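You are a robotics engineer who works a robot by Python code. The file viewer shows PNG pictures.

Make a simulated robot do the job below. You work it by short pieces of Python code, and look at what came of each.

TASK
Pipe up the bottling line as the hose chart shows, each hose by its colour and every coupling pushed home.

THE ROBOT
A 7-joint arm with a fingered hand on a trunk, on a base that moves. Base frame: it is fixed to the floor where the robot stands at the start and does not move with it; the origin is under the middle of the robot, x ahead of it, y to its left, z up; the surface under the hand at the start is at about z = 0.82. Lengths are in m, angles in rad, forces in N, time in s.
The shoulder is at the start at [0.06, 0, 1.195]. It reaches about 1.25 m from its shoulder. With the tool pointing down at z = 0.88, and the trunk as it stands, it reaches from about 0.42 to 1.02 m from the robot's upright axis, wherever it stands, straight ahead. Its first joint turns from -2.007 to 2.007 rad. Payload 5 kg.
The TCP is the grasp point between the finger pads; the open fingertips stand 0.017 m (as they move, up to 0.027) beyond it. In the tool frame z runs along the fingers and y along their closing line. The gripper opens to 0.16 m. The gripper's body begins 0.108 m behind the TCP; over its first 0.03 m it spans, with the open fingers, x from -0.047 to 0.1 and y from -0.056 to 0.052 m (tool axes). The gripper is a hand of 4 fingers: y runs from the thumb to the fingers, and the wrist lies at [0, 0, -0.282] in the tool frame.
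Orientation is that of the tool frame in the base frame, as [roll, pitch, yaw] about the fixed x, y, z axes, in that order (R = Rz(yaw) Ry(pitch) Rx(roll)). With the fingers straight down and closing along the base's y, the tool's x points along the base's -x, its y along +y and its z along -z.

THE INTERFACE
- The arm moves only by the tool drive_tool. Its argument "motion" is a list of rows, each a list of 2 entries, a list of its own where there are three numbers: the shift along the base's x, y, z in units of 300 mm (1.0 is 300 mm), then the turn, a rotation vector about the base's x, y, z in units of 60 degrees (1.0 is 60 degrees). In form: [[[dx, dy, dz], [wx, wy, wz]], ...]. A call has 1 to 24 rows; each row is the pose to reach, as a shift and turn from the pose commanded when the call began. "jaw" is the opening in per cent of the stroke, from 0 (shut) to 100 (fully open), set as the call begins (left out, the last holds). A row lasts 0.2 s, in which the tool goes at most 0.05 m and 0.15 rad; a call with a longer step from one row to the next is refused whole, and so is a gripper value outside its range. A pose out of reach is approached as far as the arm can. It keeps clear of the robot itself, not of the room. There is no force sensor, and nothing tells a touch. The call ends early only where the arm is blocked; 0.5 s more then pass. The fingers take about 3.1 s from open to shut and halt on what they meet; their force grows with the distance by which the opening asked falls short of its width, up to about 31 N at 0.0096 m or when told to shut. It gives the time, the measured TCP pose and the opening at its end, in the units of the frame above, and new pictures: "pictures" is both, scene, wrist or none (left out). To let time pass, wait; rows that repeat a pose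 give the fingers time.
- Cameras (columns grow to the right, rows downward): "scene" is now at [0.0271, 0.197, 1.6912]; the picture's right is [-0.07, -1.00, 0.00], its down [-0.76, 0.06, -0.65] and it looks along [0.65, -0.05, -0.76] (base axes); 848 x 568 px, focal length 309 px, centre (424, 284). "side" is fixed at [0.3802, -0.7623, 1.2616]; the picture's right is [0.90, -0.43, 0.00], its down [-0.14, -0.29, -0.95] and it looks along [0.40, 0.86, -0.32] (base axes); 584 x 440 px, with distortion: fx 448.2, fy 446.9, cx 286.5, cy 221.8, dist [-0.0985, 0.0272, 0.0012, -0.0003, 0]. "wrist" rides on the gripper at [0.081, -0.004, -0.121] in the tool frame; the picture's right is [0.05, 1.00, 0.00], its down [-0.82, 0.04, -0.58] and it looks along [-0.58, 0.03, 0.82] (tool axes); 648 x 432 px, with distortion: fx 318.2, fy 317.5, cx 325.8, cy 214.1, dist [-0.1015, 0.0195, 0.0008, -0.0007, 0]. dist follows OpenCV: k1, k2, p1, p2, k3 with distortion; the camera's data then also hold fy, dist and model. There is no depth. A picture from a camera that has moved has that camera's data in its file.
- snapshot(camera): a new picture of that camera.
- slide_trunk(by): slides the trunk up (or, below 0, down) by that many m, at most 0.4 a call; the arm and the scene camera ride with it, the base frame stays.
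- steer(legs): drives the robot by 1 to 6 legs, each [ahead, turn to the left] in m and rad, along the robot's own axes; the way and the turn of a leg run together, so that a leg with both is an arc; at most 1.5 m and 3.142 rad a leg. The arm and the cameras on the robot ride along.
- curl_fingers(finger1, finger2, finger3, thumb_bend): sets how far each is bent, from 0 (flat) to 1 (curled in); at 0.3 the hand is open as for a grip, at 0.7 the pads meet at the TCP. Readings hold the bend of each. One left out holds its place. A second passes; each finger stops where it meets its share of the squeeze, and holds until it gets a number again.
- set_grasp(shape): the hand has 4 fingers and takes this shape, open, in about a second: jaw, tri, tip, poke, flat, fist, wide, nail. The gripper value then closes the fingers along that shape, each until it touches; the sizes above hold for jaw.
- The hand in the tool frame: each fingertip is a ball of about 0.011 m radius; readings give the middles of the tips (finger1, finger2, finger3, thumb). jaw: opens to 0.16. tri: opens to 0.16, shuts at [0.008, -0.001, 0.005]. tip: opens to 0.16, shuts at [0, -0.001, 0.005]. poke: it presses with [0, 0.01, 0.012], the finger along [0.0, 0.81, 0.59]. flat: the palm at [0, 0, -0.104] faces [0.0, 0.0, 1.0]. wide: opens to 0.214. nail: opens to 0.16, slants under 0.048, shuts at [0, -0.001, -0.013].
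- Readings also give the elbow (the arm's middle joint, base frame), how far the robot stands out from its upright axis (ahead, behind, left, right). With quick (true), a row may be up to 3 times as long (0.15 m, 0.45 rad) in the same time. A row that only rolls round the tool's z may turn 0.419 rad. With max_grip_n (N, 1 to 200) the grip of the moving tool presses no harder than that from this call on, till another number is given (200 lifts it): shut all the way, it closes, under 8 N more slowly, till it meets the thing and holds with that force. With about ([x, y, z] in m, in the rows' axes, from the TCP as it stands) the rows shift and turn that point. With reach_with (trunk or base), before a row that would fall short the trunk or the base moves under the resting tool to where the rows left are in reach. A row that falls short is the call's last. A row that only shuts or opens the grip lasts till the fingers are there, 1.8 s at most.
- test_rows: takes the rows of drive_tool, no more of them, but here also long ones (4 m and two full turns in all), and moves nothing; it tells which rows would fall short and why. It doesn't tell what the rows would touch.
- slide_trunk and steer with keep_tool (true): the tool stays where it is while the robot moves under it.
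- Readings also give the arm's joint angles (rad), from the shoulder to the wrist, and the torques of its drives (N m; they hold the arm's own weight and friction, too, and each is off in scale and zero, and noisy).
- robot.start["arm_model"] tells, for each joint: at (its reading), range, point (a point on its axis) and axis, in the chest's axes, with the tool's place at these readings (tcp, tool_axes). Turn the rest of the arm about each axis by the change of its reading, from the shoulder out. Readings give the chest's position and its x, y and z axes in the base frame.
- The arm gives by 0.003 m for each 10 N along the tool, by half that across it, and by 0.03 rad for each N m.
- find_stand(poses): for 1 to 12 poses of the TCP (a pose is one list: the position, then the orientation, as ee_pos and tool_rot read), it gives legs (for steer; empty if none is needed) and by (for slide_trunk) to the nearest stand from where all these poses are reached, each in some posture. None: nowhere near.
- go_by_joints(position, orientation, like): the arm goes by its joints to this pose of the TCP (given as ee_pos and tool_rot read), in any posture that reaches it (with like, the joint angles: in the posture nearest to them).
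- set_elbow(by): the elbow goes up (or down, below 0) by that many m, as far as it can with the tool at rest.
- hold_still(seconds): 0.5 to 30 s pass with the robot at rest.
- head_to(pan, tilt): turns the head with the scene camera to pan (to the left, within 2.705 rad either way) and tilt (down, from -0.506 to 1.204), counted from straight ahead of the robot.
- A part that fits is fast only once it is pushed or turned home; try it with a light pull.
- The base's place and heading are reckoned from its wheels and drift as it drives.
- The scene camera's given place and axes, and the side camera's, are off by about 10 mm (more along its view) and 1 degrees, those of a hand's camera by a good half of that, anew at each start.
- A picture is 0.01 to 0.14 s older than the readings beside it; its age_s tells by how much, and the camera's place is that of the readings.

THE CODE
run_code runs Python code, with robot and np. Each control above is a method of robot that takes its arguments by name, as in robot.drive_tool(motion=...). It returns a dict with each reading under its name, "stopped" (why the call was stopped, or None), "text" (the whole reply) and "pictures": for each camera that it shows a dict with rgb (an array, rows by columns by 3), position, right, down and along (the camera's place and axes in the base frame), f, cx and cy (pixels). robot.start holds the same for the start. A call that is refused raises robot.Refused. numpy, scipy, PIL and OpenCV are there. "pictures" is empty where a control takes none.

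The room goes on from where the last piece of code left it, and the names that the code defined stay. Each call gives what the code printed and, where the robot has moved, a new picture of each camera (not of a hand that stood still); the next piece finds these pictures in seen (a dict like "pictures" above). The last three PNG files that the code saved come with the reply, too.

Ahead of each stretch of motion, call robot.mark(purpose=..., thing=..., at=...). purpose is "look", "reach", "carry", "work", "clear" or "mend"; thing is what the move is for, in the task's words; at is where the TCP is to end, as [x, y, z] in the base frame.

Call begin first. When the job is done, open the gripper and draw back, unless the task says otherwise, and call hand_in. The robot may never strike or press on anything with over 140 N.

Request:
begin()

```text
The code runs in /workdir/runs/start0.
t: 0.0
ee_pos: [0.6856, 0.2706, 1.1739]
tool_rot: [-3.142, 0.0, -3.141]
grip_width: 0.1601
shape: jaw
bend: [0.3, 0.3, 0.3, 0.3]
fingertips: [[0.0301, 0.0895, 0.0068], [0.0002, 0.0899, 0.007], [-0.0295, 0.0898, 0.0072], [-0.0003, -0.0917, 0.0036]]
joint angles: [-0.25, 0.447, 0.215, 1.606, -0.105, 1.1, -1.08]
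joint torques: [-3.43, -32.53, 1.8, -14.09, 0.19, -0.27, -0.13]
elbow: [0.3041, 0.0705, 1.6257]
trunk travel left (down, up): [-0.55, 0.44]
robot x, y, heading: [-0.0019, -0.0026, -0.002]
stands out: [0.749, 0.31, 0.373, 0.35]
chest position: [0.0011, 0.0016, 1.1953]
chest axes: [[1.0, 0.0, -0.0001], [0.0, 1.0, -0.0002], [0.0001, 0.0002, 1.0]]
head pan, tilt: [-0.073, 0.864]
at 0 s; pictures: scene, wrist, side
```

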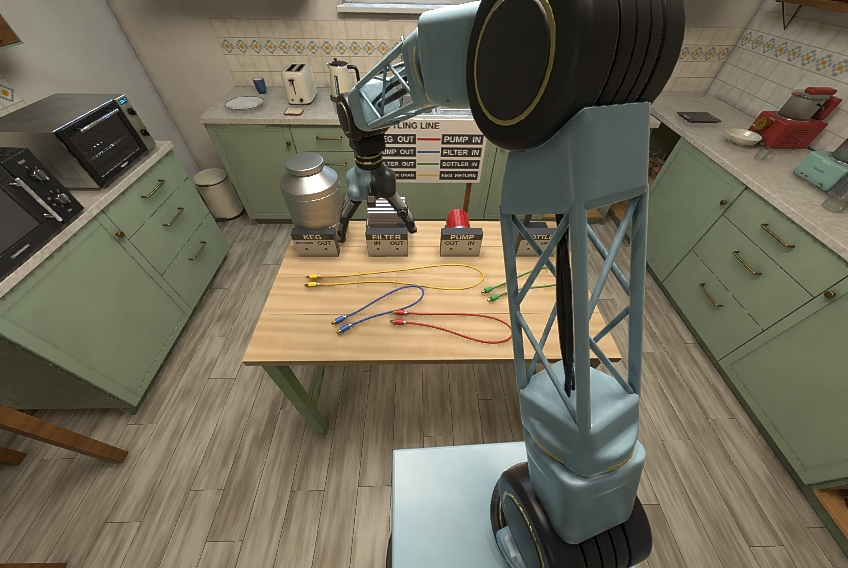

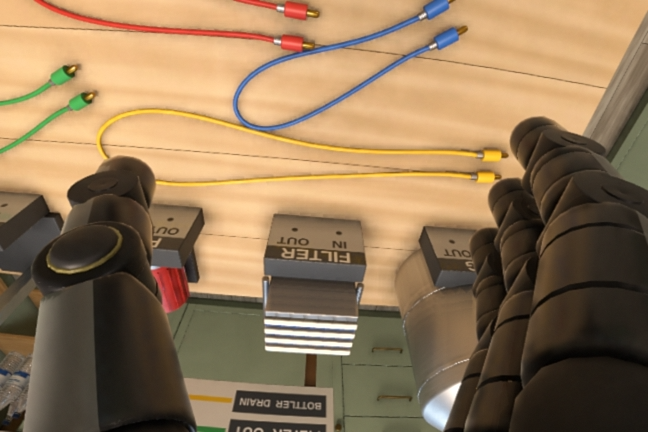

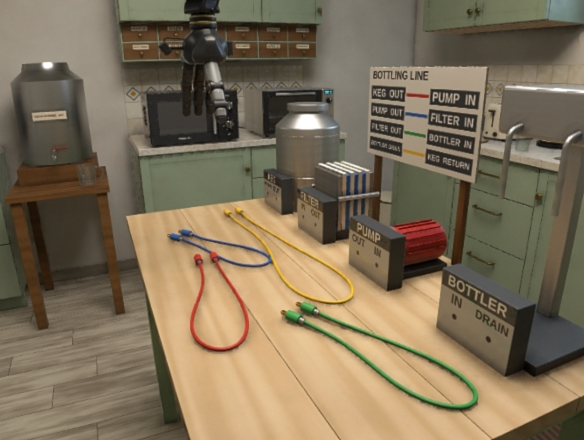

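```python
import cv2, json
from PIL import Image
print(robot.start.keys())
print(robot.start['arm_model'])
for k,p in robot.start['pictures'].items():
    print(k,{a:b for a,b in p.items() if a!='rgb'})
def crop(p,box,s,name):
    im=Image.fromarray(p['rgb']).crop(box)
    im=im.resize((int(im.width*s),int(im.height*s)),Image.BICUBIC); im.save(name)
P0=robot.start['pictures']
crop(P0['scene'],(240,100,640,380),3.5,'a.png')
crop(P0['side'],(140,40,584,440),3,'b.png')
crop(P0['wrist'],(0,0,648,432),2,'c.png')
```

```text
dict_keys(['stopped', 'text', 't', 'ee_pos', 'tool_rot', 'grip_width', 'shape', 'bend', 'fingertips', 'joint angles', 'joint torques', 'elbow', 'trunk travel left (down, up)', 'robot x, y, heading', 'stands out', 'chest position', 'chest axes', 'head pan, tilt', 'pictures', 'arm_model'])
{'at': [-0.24906, 0.44733, 0.21502, 1.6064, -0.1042, 1.09903, -1.07984], 'range': [[-1.95477, 1.95477], [-0.31416, 2.70526], [-2.56563, 2.56563], [0.03491, 2.56563], [-2.86234, 2.86234], [-2.00713, 2.00713], [-3.00197, 3.00197]], 'point': [[0.0599, -0.0002, -0.0999], [0.0599, -0.0002, 0.0001], [0.1227, 0.0157, 0.1351], [0.3037, 0.0713, 0.432], [0.4389, 0.1384, 0.4032], [0.6851, 0.27, 0.2609], [0.6851, 0.27, 0.1909]], 'axis': [[0.0001, 0.0002, -1.0], [-0.2465, 0.9691, 0.0001], [0.4191, 0.1065, 0.9017], [-0.4273, 0.8994, 0.0924], [0.7857, 0.4199, -0.4543], [-0.4715, 0.8819, -0.0002], [0.0003, -0.0001, -1.0]], 'slides': [False, False, False, False, False, False, False], 'tcp': [0.6852, 0.27, -0.0208], 'tool_axes': [[-1.0, 0.0, -0.0003], [0.0, 1.0, -0.0001], [0.0003, -0.0001, -1.0]]}
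scene {'position': array([0.0271, 0.197 , 1.6912]), 'right': array([-7.400e-02, -9.973e-01,  2.000e-04]), 'down': array([-0.7585,  0.0562, -0.6492]), 'along': array([ 0.6474, -0.0482, -0.7606]), 'f': 308.7, 'cx': 424.0, 'cy': 284.0, 'age_s': 0.13}
wrist {'position': array([0.605 , 0.2673, 1.295 ]), 'right': array([-5.220e-02,  9.987e-01, -7.000e-04]), 'down': array([0.8162, 0.043 , 0.5761]), 'along': array([ 0.5753,  0.0295, -0.8174]), 'f': 318.2, 'cx': 325.8, 'cy': 214.1, 'fy': 317.5, 'dist': array([-0.1015,  0.0195,  0.0008, -0.0007,  0.    ]), 'model': 'radial', 'age_s': 0.118}
side {'position': array([ 0.3802, -0.7623,  1.2616]), 'right': array([ 0.9044, -0.4268,  0.    ]), 'down': array([-0.1378, -0.2921, -0.9464]), 'along': array([ 0.4039,  0.8559, -0.3229]), 'f': 448.2, 'cx': 286.5, 'cy': 221.8, 'fy': 446.9, 'dist': array([-0.0985,  0.0272,  0.0012, -0.0003,  0.    ]), 'model': 'radial', 'age_s': 0.108}
at 0 s; pictures: a.png, b.png, c.png
```

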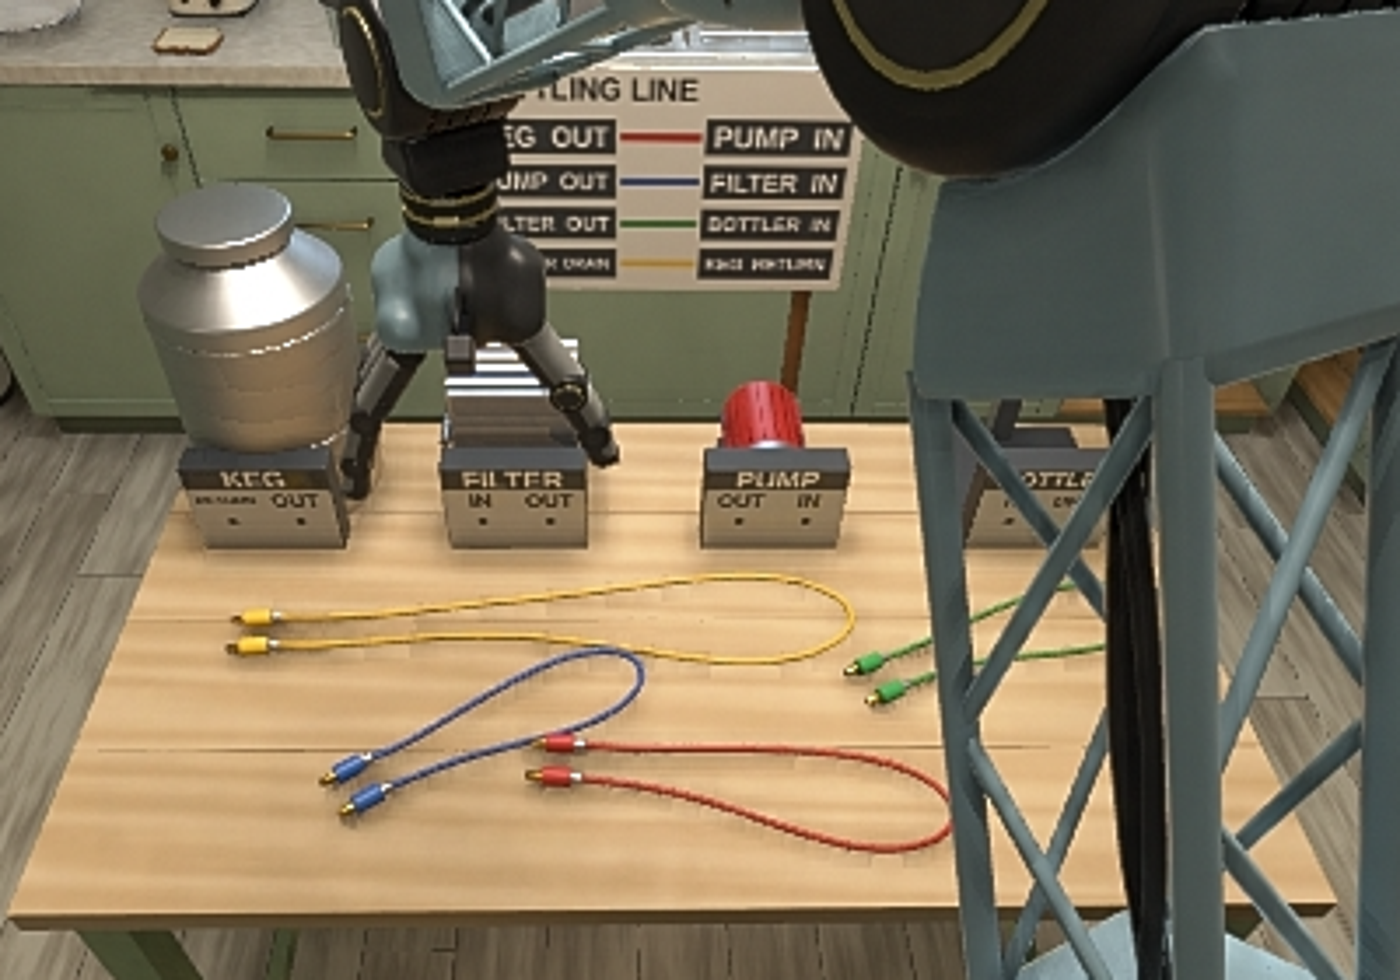

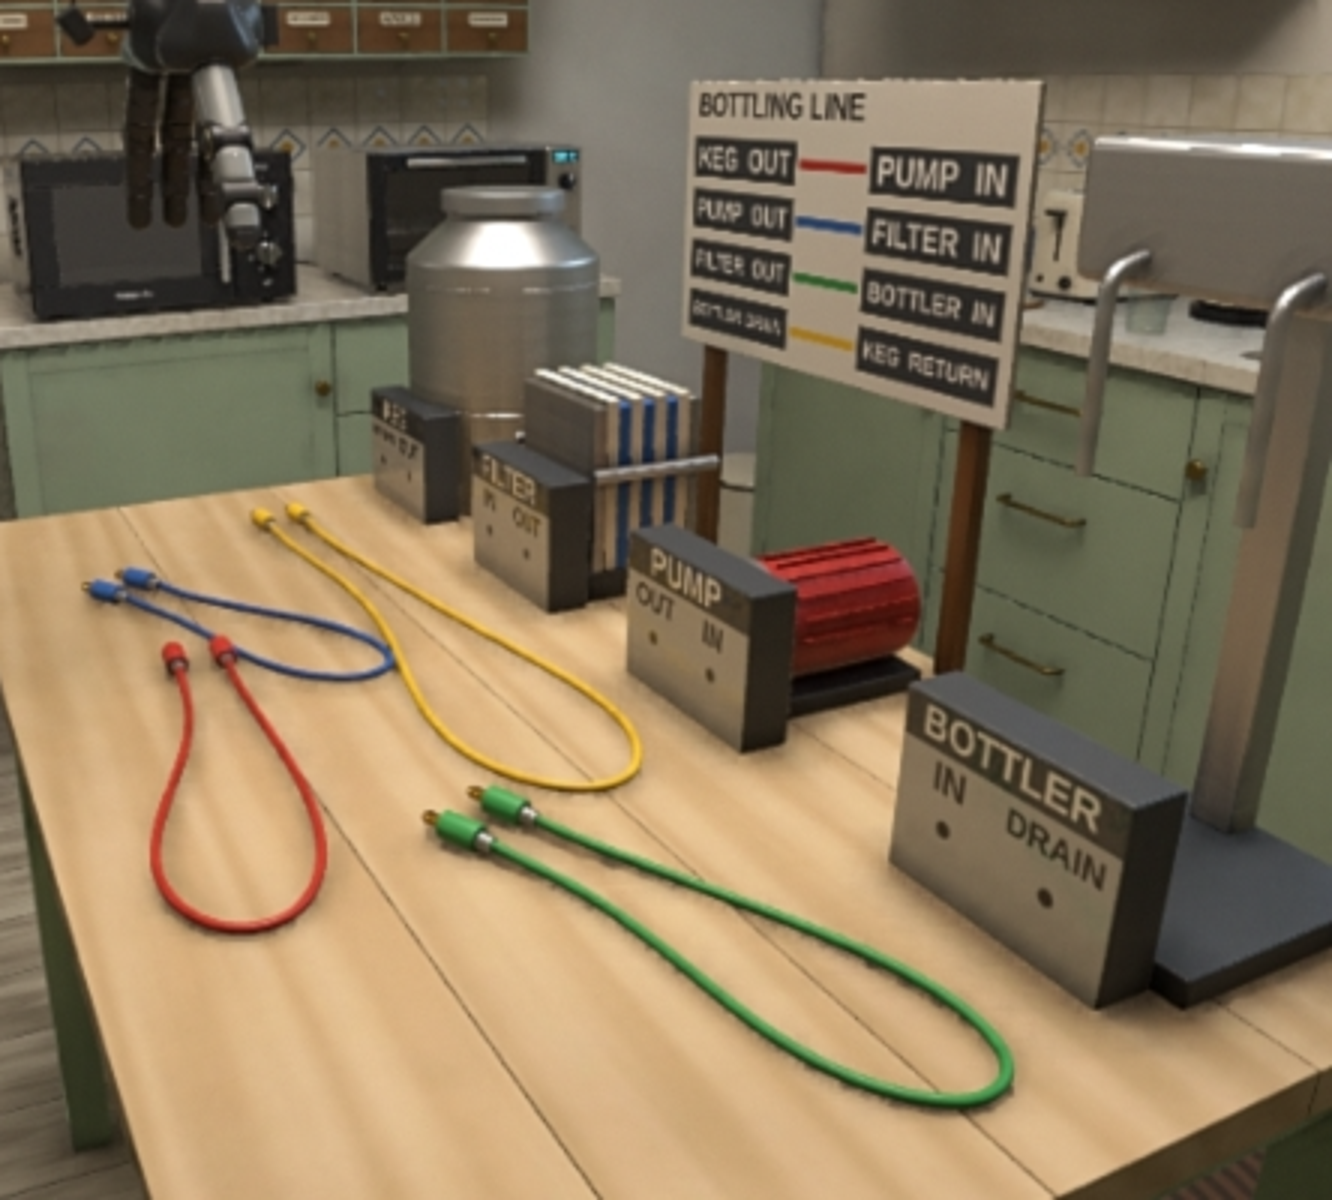

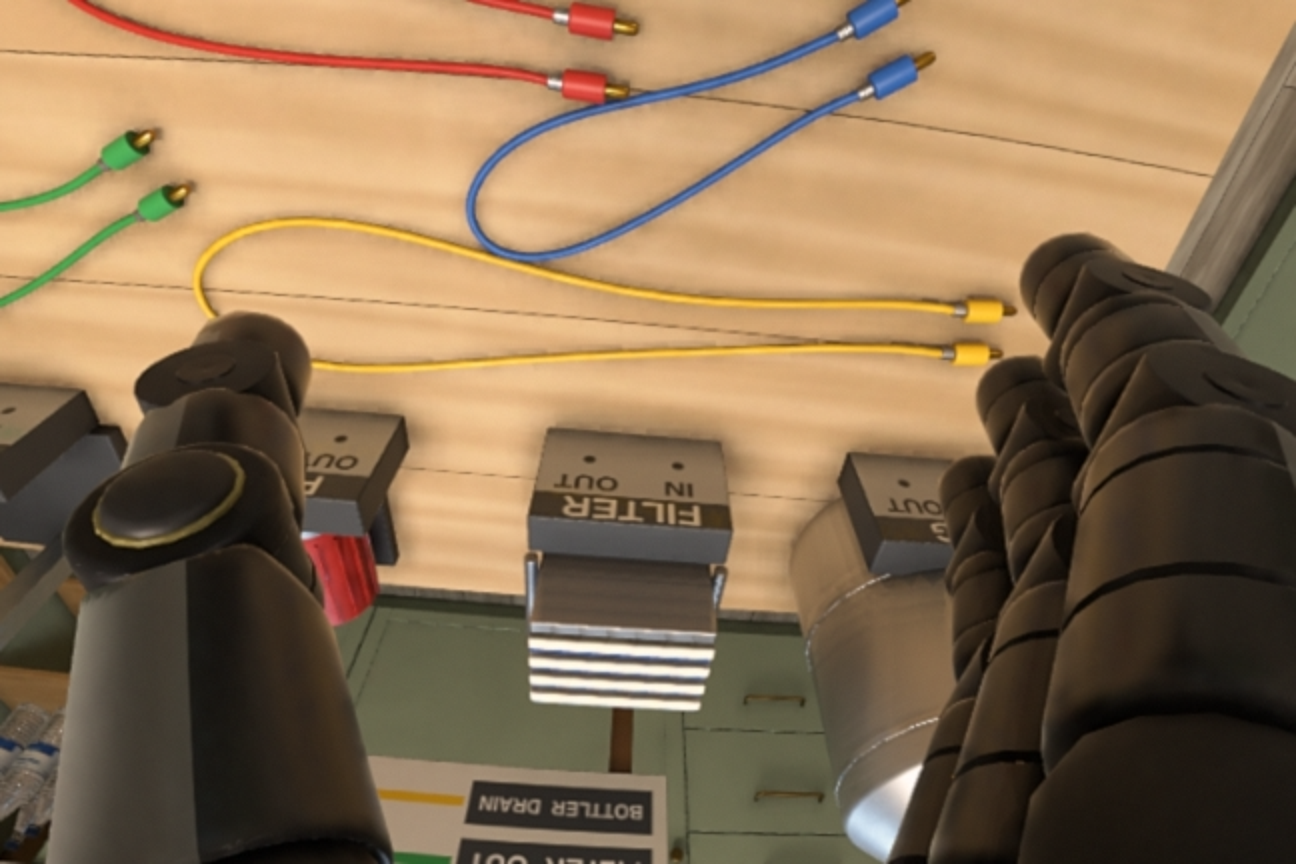

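```python
from scipy.spatial.transform import Rotation as Rot
from scipy.optimize import least_squares
np.set_printoptions(precision=4,suppress=True,linewidth=150)
def camR(p):
    R=np.stack([p['right'],p['down'],p['along']],1)
    u,s,vt=np.linalg.svd(R); return u@vt
def Kd(p):
    K=np.array([[p['f'],0,p['cx']],[0,p.get('fy',p['f']),p['cy']],[0,0,1.]])
    return K,np.array(p.get('dist',np.zeros(5)),float)
def ray(p,uv):
    K,d=Kd(p)
    n=cv2.undistortPointsIter(np.array([[uv]],float),K,d,None,None,(cv2.TERM_CRITERIA_COUNT|cv2.TERM_CRITERIA_EPS,50,1e-9))[0,0]
    v=camR(p)@np.array([n[0],n[1],1]); return np.array(p['position'],float),v/np.linalg.norm(v)
def proj(p,X):
    K,d=Kd(p); X=np.atleast_2d(X)
    Xc=(X-p['position'])@camR(p)
    x=Xc[:,0]/Xc[:,2]; y=Xc[:,1]/Xc[:,2]; r2=x*x+y*y
    k=1+d[0]*r2+d[1]*r2**2+d[4]*r2**3
    xd=x*k+2*d[2]*x*y+d[3]*(r2+2*x*x); yd=y*k+d[2]*(r2+2*y*y)+2*d[3]*x*y
    o=np.stack([K[0,0]*xd+K[0,2],K[1,1]*yd+K[1,2]],1)
    return o[0] if len(o)==1 else o
def onz(p,uv,z):
    o,v=ray(p,uv); return o+v*(z-o[2])/v[2]
def tri(obs):
    A=np.zeros((3,3));b=np.zeros(3)
    for p,uv in obs:
        o,v=ray(p,uv); M=np.eye(3)-np.outer(v,v); A+=M;b+=M@o
    X=np.linalg.solve(A,b)
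    return X,[np.round(proj(p,X)-uv,1) for p,uv in obs]
from PIL import ImageDraw
def zoom(p,box,s,name,pts=None,step=10):
    rgb=p['rgb'] if isinstance(p,dict) else p
    im=Image.fromarray(rgb).crop(box)
    im=im.resize((int(im.width*s),int(im.height*s)),Image.BICUBIC)
    d=ImageDraw.Draw(im)
    for x in range((box[0]//step+1)*step,box[2],step):
        X=(x-box[0]+.5)*s; d.line([(X,0),(X,8)],fill=(0,255,255)); d.text((X-8,9),str(x),fill=(0,255,255))
    for y in range((box[1]//step+1)*step,box[3],step):
        Y=(y-box[1]+.5)*s; d.line([(0,Y),(8,Y)],fill=(0,255,255)); d.text((10,Y-5),str(y),fill=(0,255,255))
    if pts is not None:
        for q in np.atleast_2d(pts):
            X=(q[0]-box[0]+.5)*s;Y=(q[1]-box[1]+.5)*s
            d.line([(X-5,Y),(X+5,Y)],fill=(255,0,255)); d.line([(X,Y-5),(X,Y+5)],fill=(255,0,255))
    if name: im.save(name)
    return im
def darkspot(p,uv,r=4):
    g=p['rgb'].astype(float).mean(2); u,v=int(round(uv[0])),int(round(uv[1]))
    for it in range(2):
        w=g[v-r:v+r+1,u-r:u+r+1]; bg=np.median(np.r_[w[0],w[-1],w[:,0],w[:,-1]])
        m=np.clip(bg-w,0,None); m=np.clip(m-0.3*m.max(),0,None)
        yy,xx=np.mgrid[v-r:v+r+1,u-r:u+r+1]
        c=np.array([(m*xx).sum(),(m*yy).sum()])/m.sum(); u,v=int(round(c[0])),int(round(c[1]))
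    return c
sc,sd,wr=P0['scene'],P0['side'],P0['wrist']
def fromcrop(box,s,xy): return np.array([box[0]+xy[0]/s-.5,box[1]+xy[1]/s-.5])
H={}
for n,a,b,c in [('KR',(233,521),(383,460),None),('KO',(301,521),(409,476),(903,483)),('FI',(483,521),(490,531),(678,466)),('FO',(550,521),(526,553),(589,459)),('PO',(739,521),(653,637),(341,439)),('PI',(805,521),(710,675),None),('BI',(1009,521),(943,829),(8,411)),('BD',None,(1045,897),None)]:
    obs=[]
    if a: obs.append((sc,darkspot(sc,fromcrop((240,100),3.5,a),2)))
    if b: obs.append((sd,darkspot(sd,fromcrop((140,40),3,b),3 if n[0] in 'KF' else 5)))
    if c: obs.append((wr,darkspot(wr,fromcrop((0,0),2,c),4) if c[0]>10 else fromcrop((0,0),2,c)))
    H[n]=obs
    print(n,[o[1] for o in obs], tri(obs) if len(obs)>1 else '')
zoom(sc,(290,260,430,345),10,'a.png')
zoom(sd,(150,190,330,330),8,'b.png')
zoom(wr,(260,0,520,200),5,'c.png')
```

```text
KR [array([306.1393, 248.539 ]), array([267.2999, 192.8114])] (array([0.9461, 0.5896, 0.8654]), [array([-0. , -0.1]), array([-0.1,  0.1])])
KO [array([325.5076, 248.489 ]), array([275.9266, 198.1329]), array([451.4827, 241.2555])] (array([0.9464, 0.5124, 0.8662]), [array([ 0.6, -1.3]), array([0.7, 0.2]), array([ 2.5, -3.4])])
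FI [array([377.5024, 248.4834]), array([302.764 , 216.1957]), array([338.3923, 232.5831])] (array([0.9373, 0.3098, 0.8647]), [array([ 0.7, -2. ]), array([0. , 0.6]), array([ 2.3, -3.8])])
FO [array([396.6694, 248.4692]), array([314.9732, 224.1854]), array([294.3476, 229.1006])] (array([0.9343, 0.2346, 0.864 ]), [array([ 0.7, -2.3]), array([-0.3,  0.9]), array([ 2.3, -3.8])])
PO [array([450.5596, 248.4689]), array([357.3279, 252.2363]), array([169.9287, 218.9963])] (array([0.9252, 0.0217, 0.8624]), [array([ 0.8, -3.2]), array([-1.5,  1.8]), array([ 2.5, -3.9])])
PI [array([469.5803, 248.4656]), array([376.1582, 264.702 ])] (array([ 0.921 , -0.0515,  0.858 ]), [array([ 0.2, -2.6]), array([-3.1,  3.5])])
BI [array([527.8545, 248.4414]), array([453.7574, 316.1978]), array([  3.5, 205. ])] (array([ 0.9118, -0.2877,  0.8603]), [array([ 1.2, -4.4]), array([-4.,  4.]), array([ 3.1, -3.9])])
BD [array([487.9041, 338.9441])]
at 0 s; pictures: a.png, b.png, c.png
```

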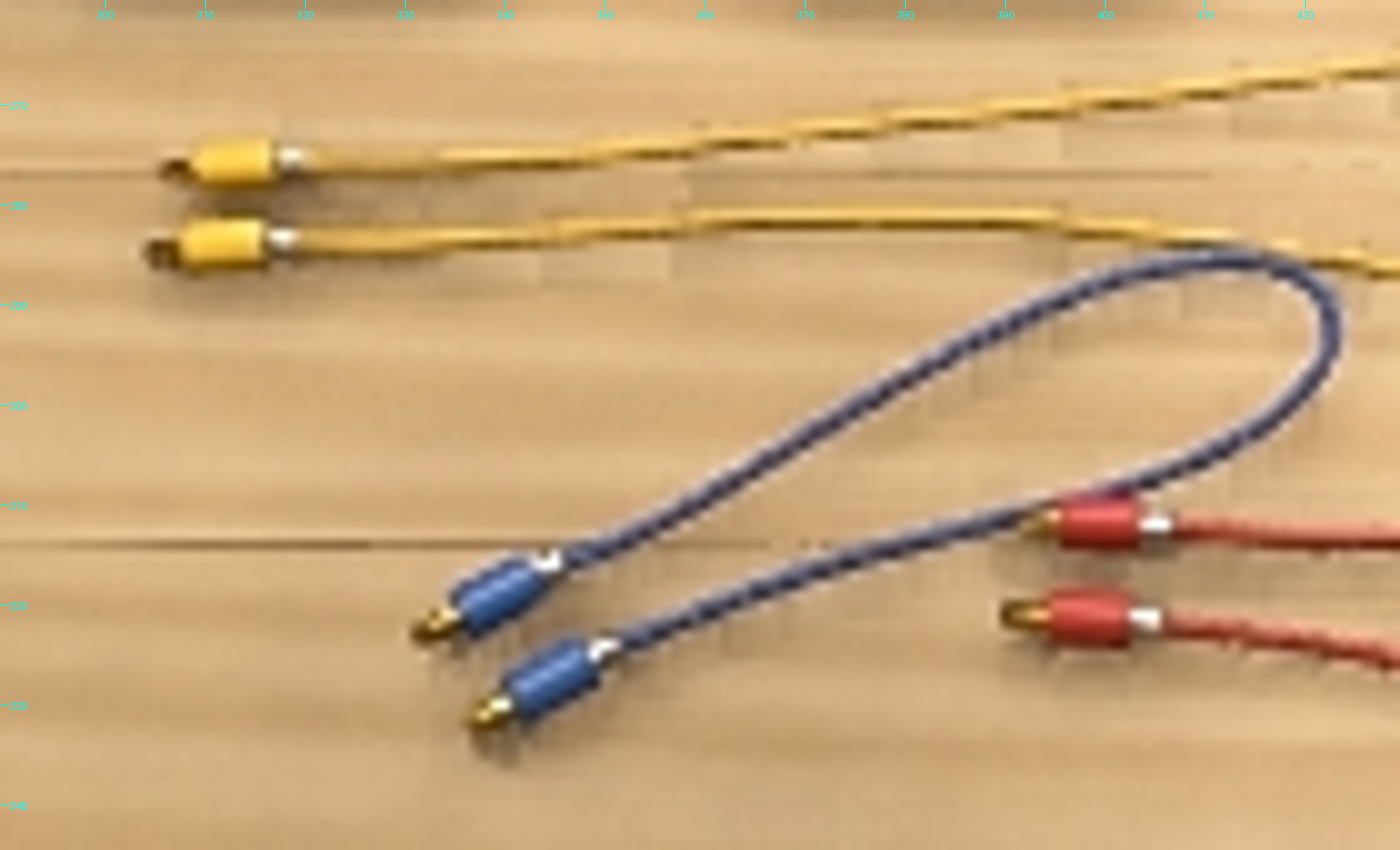

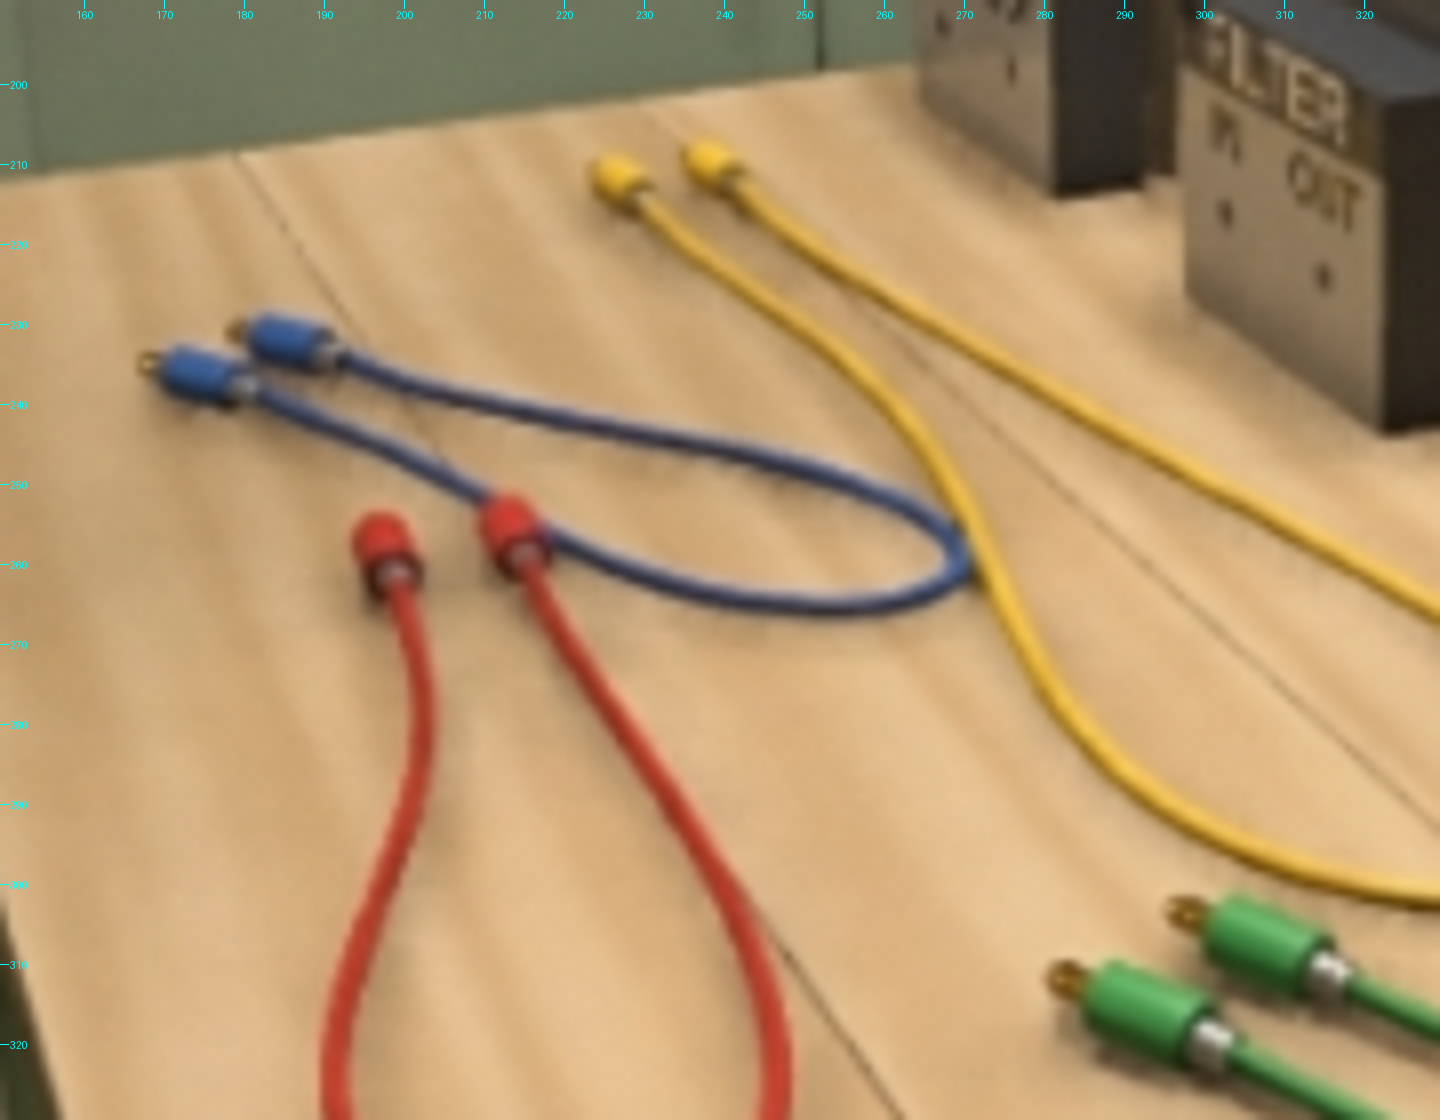

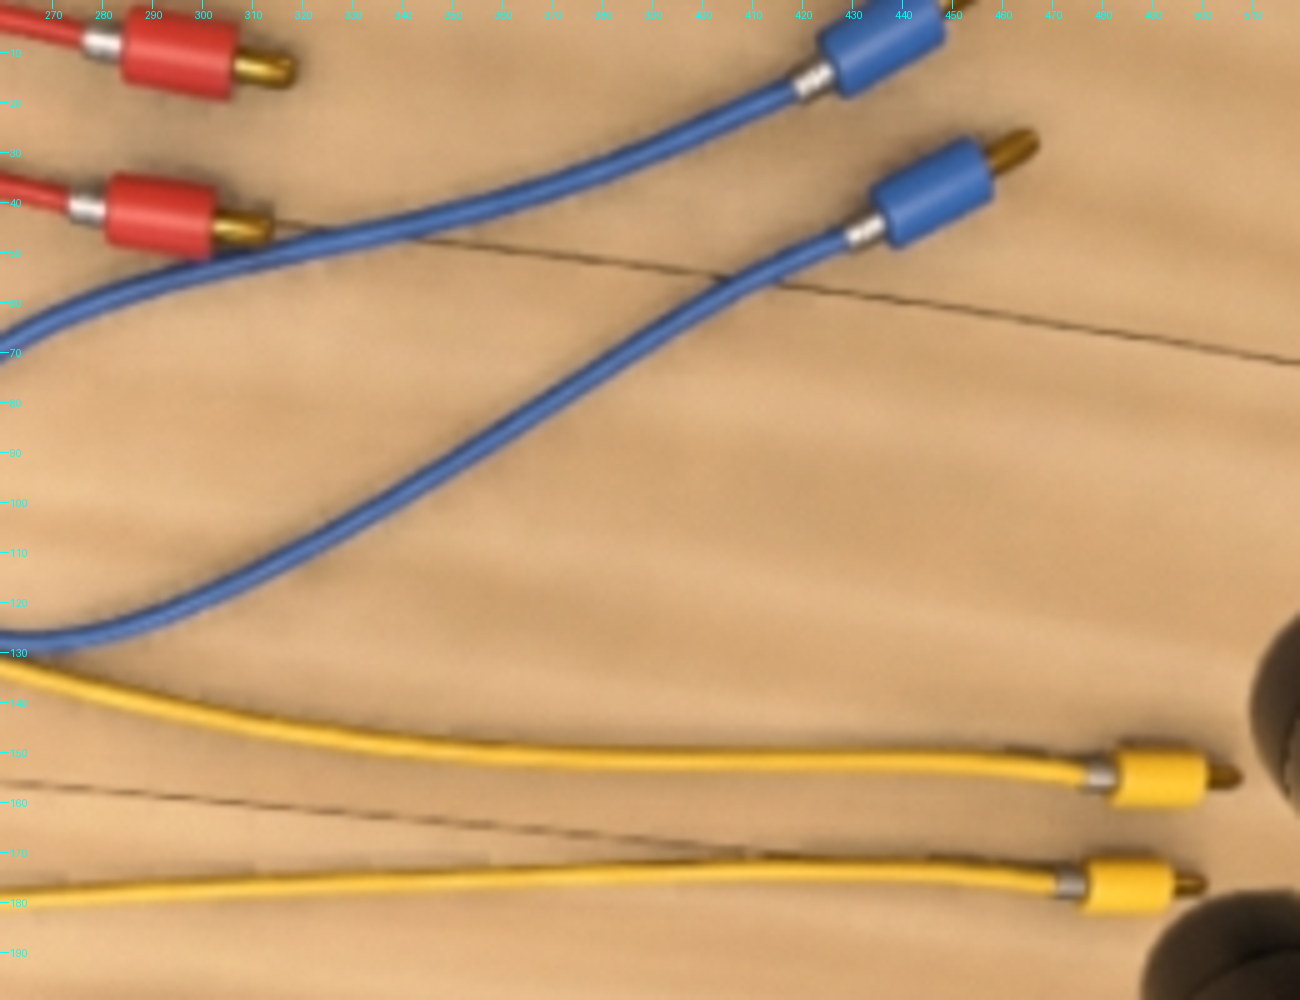

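```python
zoom(sc,(280,215,570,315),5,'a.png')
zoom(sd,(255,160,545,385),5,'b.png')
zoom(wr,(0,50,480,300),3,'c.png',step=20)
```

```text
at 0 s; pictures: a.png, b.png, c.png
```

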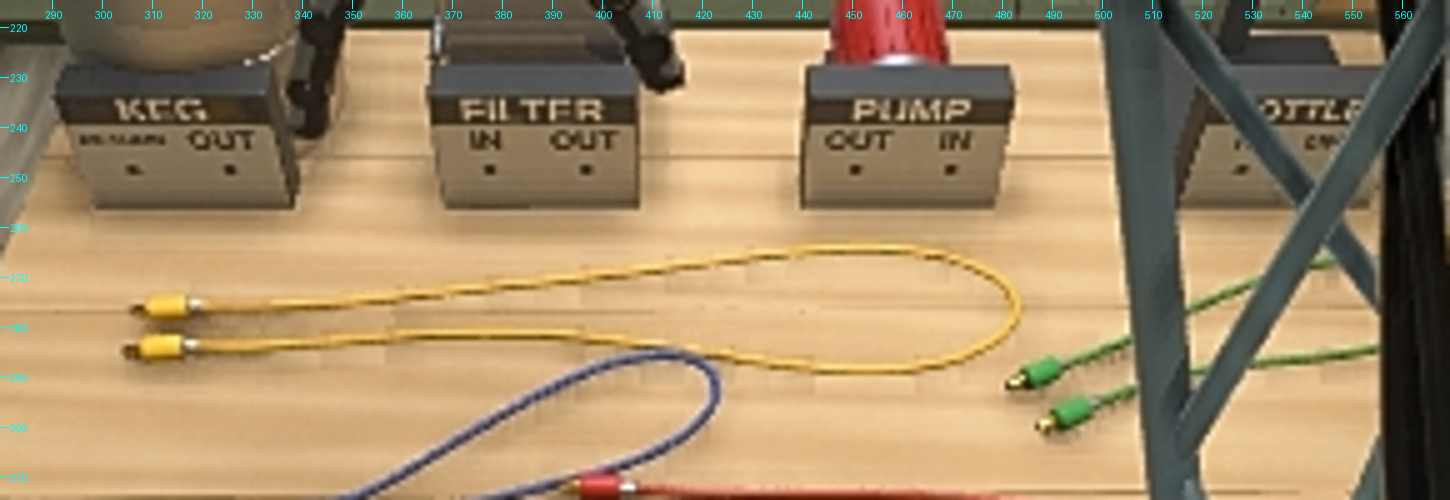

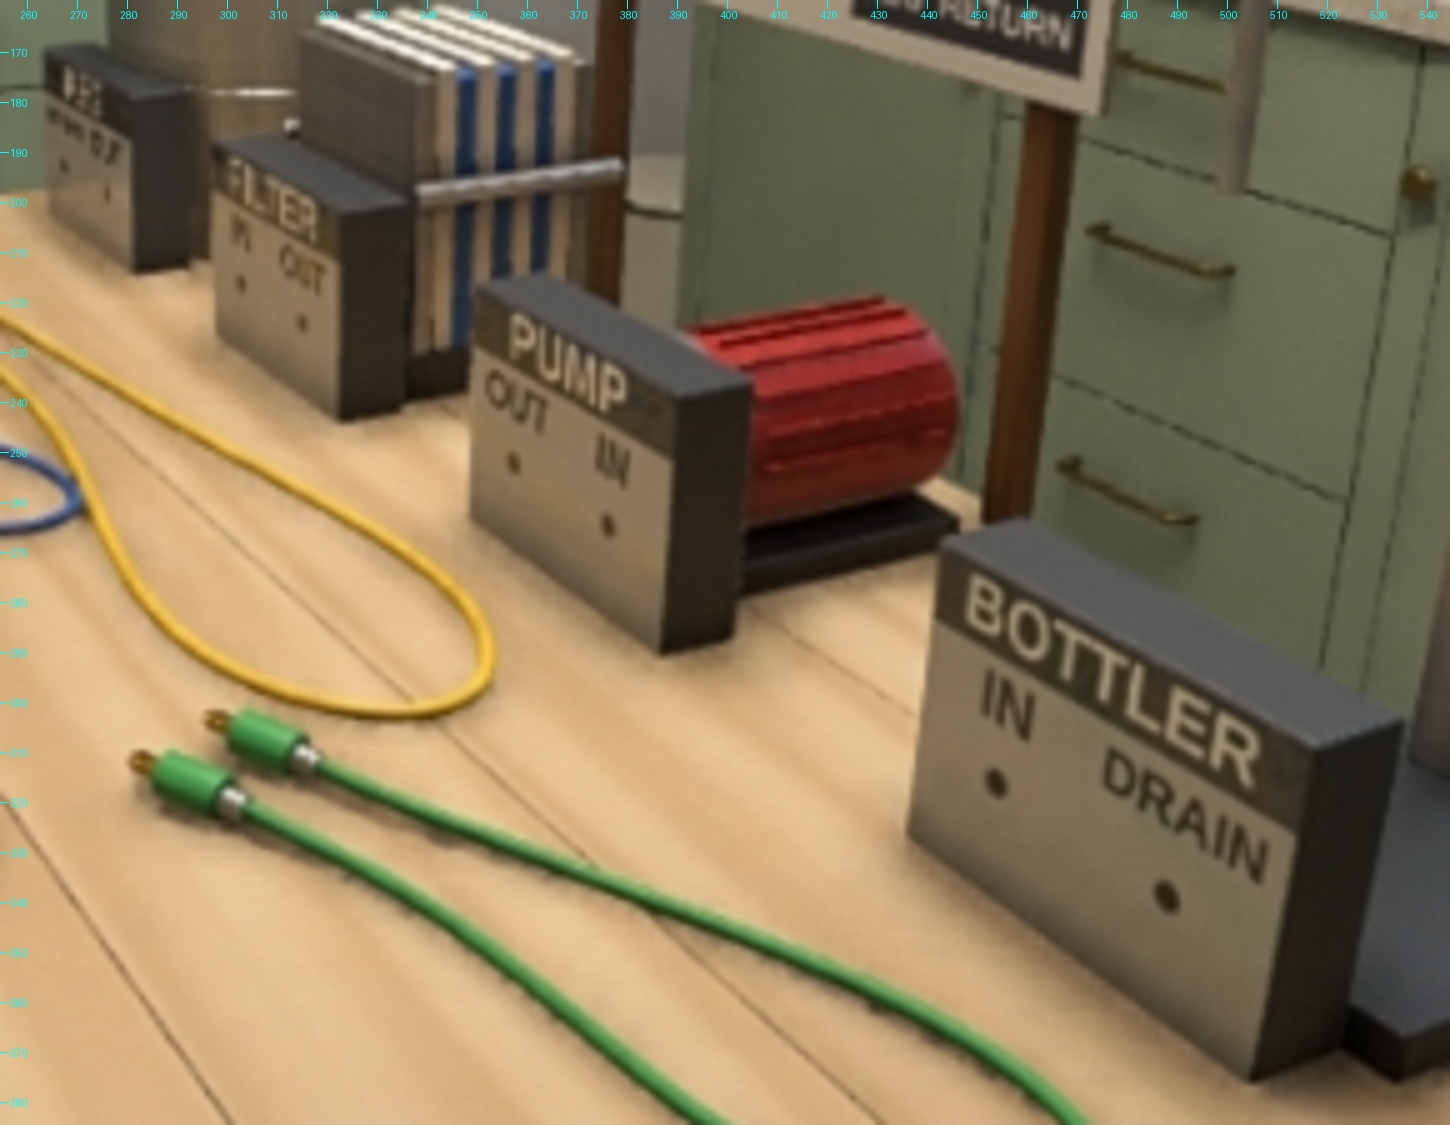

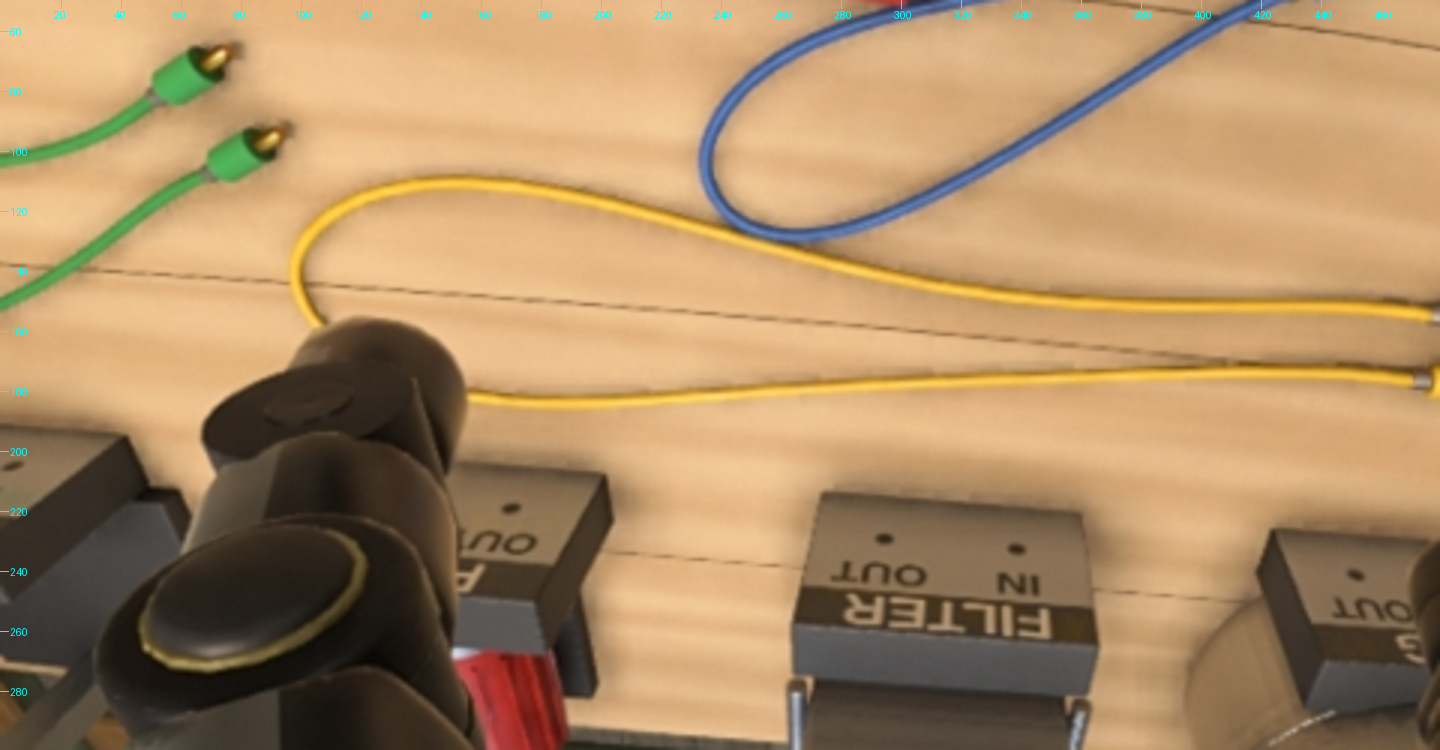

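```python
def fz(box,s,xy): return fromcrop(box,s,xy)
A=lambda xy:('sc',fz((280,215),5,xy)); B=lambda xy:('sd',fz((255,160),5,xy)); C=lambda xy:('wr',fz((0,50),3,xy))
A1=lambda xy:('sc',fz((290,260),10,xy)); B1=lambda xy:('sd',fz((150,190),8,xy)); C1=lambda xy:('wr',fz((260,0),5,xy))
cams={'sc':sc,'sd':sd,'wr':wr}
def nm(p): return [k for k in cams if cams[k] is p][0]
OBS=[]  # (point name, cam, uv, sigma)
for n,obs in H.items():
    for p,uv in obs: OBS.append((n,nm(p),uv,0.3))
corn={'K_bl':[A((95,208))],'K_br':[A((294,208)),B((133,274)),C((1272,529))],'K_tl':[A((54,96)),B((45,50))],'K_tr':[A((272,96)),B((133,98)),C((1322,661))],
'F_bl':[A((444,208)),B((215,335)),C((1081,512))],'F_br':[A((640,208)),B((339,422)),C((822,491))],'F_tl':[A((427,96)),B((213,143)),C((1098,645))],'F_tr':[A((640,96)),B((340,211)),C((792,622))],
'P_bl':[A((801,208)),B((470,515)),C((606,474))],'P_br':[A((995,208)),B((662,656))],'P_tl':[A((805,96)),B((476,285)),C((538,601))],'P_tr':[A((1015,96)),B((677,395))],
'B_bl':[A((1180,208)),B((906,833)),C((127,436))],'B_br':[B((1251,1081))],'B_tl':[B((942,540))],'B_tr':[B((1314,751))]}
for n,l in corn.items():
    for c,uv in l: OBS.append((n,c,uv,0.6))
plug={'y1':[A1((233,162)),B1((712,166)),C1((1130,885))],'y2':[A1((223,243)),B1((620,180)),C1((1160,778))],
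'b1':[A1((496,594)),B1((284,338)),C1((932,193))],'b2':[A1((551,682)),B1((198,376))],
'r1':[A1((1100,523)),B1((515,533)),C1((160,216))],'r2':[A1((1089,617)),B1((388,551)),C1((179,54))],
'g1':[A((1043,371)),B1((1268,942)),C((240,154))],'g2':[A((1073,412)),B1((1148,1011)),C((187,76))]}
for n,l in plug.items():
    for c,uv in l: OBS.append((n,c,uv,0.5))
def adj(p,d):
    q=dict(p); R=Rot.from_rotvec(d[3:]).as_matrix()@camR(p)
    q['position']=np.array(p['position'])+d[:3]; q['right'],q['down'],q['along']=R.T; return q
pn=list(plug)
def model(x):
    x0,th,zt,hz,hb,w,hs,pr=x[:8]; ys=x[8:12]
    n=np.array([np.cos(th),np.sin(th),0]); l=np.array([-np.sin(th),np.cos(th),0]); up=np.array([0,0,1.])
    P={}
    for m,y,(a,b) in zip('KFPB',ys,[('KR','KO'),('FI','FO'),('PO','PI'),('BI','BD')]):
        c=n*x0+l*y+up*zt
        P[a]=c+l*hs+up*hz;P[b]=c-l*hs+up*hz
        P[m+'_bl']=c+l*w;P[m+'_br']=c-l*w;P[m+'_tl']=c+l*w+up*hb;P[m+'_tr']=c-l*w+up*hb
    for i,k in enumerate(pn): P[k]=np.array([x[12+2*i],x[13+2*i],zt+pr])
    return P
def res(x):
    P=model(x); d=x[28:].reshape(3,6); cs={k:adj(cams[k],d[i]) for i,k in enumerate(cams)}
    r=[(proj(cs[c],P[n])-uv)/s for n,c,uv,s in OBS]
    r.append((d/np.array([[.007]*3+[.012]*3,[.007]*3+[.012]*3,[.004]*3+[.007]*3])).ravel())
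    return np.concatenate(r)
x=np.r_[0.92,-0.05,0.82,0.045,0.12,0.075,0.037,0.01,0.6,0.32,0.03,-0.28,np.concatenate([onz(sc,plug[k][0][1],0.83)[:2] for k in pn]),np.zeros(18)]
S=least_squares(res,x,loss='soft_l1'); x=S.x
print(x[:12]); print(x[28:].reshape(3,6)); print(np.sqrt(np.diag(np.linalg.inv(S.jac.T@S.jac)))[:12])
PM=model(x)
for k,v in PM.items():
    if '_' not in k: print(k,v)
print([(o[0],o[1],np.round(r*o[3],1)) for o,r in zip(OBS,S.fun[:-18].reshape(-1,2)) if np.abs(r).max()>1.5])
dc=x[28:].reshape(3,6); scA,sdA,wrA=[adj(cams[k],dc[i]) for i,k in enumerate(cams)]
zp=x[2]+x[7]
for nme,pts in dict(r2=[(85,41),(123,46),(233,63),(297,72)],r1=[(69,205),(107,210),(213,224),(273,231)],b1=[(848,238),(880,222),(985,165),(1038,139)],y2=[(1085,776),(1115,777),(1207,777),(1243,776)],y1=[(1056,884),(1085,885),(1173,885),(1208,885)]).items():
    Q=np.array([onz(wrA,C1(q)[1],zp) for q in pts]); print(nme,np.linalg.norm(np.diff(Q,axis=0),axis=1),np.degrees(np.arctan2(*(Q[-1]-Q[0])[1::-1])))
print('diam', np.linalg.norm(onz(wrA,C1((165,177))[1],zp)-onz(wrA,C1((155,254))[1],zp)), np.linalg.norm(onz(wrA,C1((240,213))[1],zp)-onz(wrA,C1((237,242))[1],zp)))
```

```text
[ 0.9321 -0.0472  0.8221  0.0421  0.1159  0.0794  0.0379  0.0083  0.5931  0.3125  0.0223 -0.2884]
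[[-0.0052 -0.0008 -0.0006 -0.0172 -0.0162  0.0084]
 [ 0.0007  0.0021  0.0002  0.0037  0.0111 -0.0126]
 [ 0.0012 -0.0004  0.0001 -0.0001  0.0001  0.0002]]
[0.0052 0.005  0.0053 0.0006 0.0011 0.0007 0.0004 0.0013 0.0063 0.0049 0.0045 0.0051]
KR [0.9608 0.5863 0.8642]
KO [0.9573 0.5106 0.8642]
FI [0.9476 0.306  0.8642]
FO [0.944  0.2303 0.8642]
PO [0.9339 0.0162 0.8642]
PI [ 0.9303 -0.0596  0.8642]
BI [ 0.9192 -0.2942  0.8642]
BD [ 0.9157 -0.37    0.8642]
y1 [0.8411 0.5494 0.8304]
y2 [0.8015 0.5465 0.8304]
b1 [0.638  0.4282 0.8304]
b2 [0.6011 0.4057 0.8304]
r1 [0.6575 0.2239 0.8304]
r2 [0.6186 0.2286 0.8304]
g1 [ 0.7428 -0.0998  0.8304]
g2 [ 0.7041 -0.114   0.8304]
[('K_tr', 'sc', array([-1.6,  0.1])), ('K_tr', 'wr', array([ 1. , -0.6])), ('P_bl', 'sd', array([-1. , -0.1])), ('P_tl', 'wr', array([-1. , -0.2]))]
r2 [0.0097 0.0281 0.0164] 84.91237077890888
r1 [0.0101 0.0282 0.016 ] 85.64472282986242
b1 [0.0092 0.0301 0.0148] 122.21559939797763
y2 [0.0102 0.0314 0.0123] 94.29526221611233
y1 [0.0103 0.0312 0.0126] 93.45132600253801
diam 0.019393959513851446 0.00728878372961482
at 0 s; pictures: none, as the robot has not moved
```

```python
robot.mark(purpose="reach",thing="yellow hose coupling",at=[0.841,0.549,0.835])
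r=robot.set_grasp(shape='tip'); print(r['text'])
s=robot.snapshot(camera='side')['pictures']['side']; zoom(s,(130,0,290,140),7,'a.png')
s=robot.snapshot(camera='scene')['pictures']['scene']; zoom(s,(300,130,450,260),7,'b.png')
```

```text
t: 0.9
ee_pos: [0.6856, 0.2706, 1.1739]
tool_rot: [-3.142, 0.0, -3.141]
grip_width: 0.1601
shape: tip
bend: [0.01, 0.3, 0.01, 0.25]
fingertips: [[0.0295, 0.124, -0.0141], [0.0002, 0.0899, 0.007], [-0.0291, 0.1235, -0.014], [-0.0009, -0.0939, 0.0038]]
joint angles: [-0.25, 0.447, 0.215, 1.606, -0.105, 1.1, -1.08]
joint torques: [-3.83, -32.34, 1.43, -14.06, 0.05, -0.21, -0.35]
elbow: [0.3041, 0.0705, 1.6257]
trunk travel left (down, up): [-0.55, 0.44]
robot x, y, heading: [-0.0019, -0.0026, -0.002]
stands out: [0.749, 0.31, 0.409, 0.35]
chest position: [0.0011, 0.0016, 1.1953]
chest axes: [[1.0, 0.0, -0.0001], [0.0, 1.0, -0.0002], [0.0001, 0.0002, 1.0]]
head pan, tilt: [-0.073, 0.864]
at 1 s; pictures: scene, wrist, side, a.png, b.png
```

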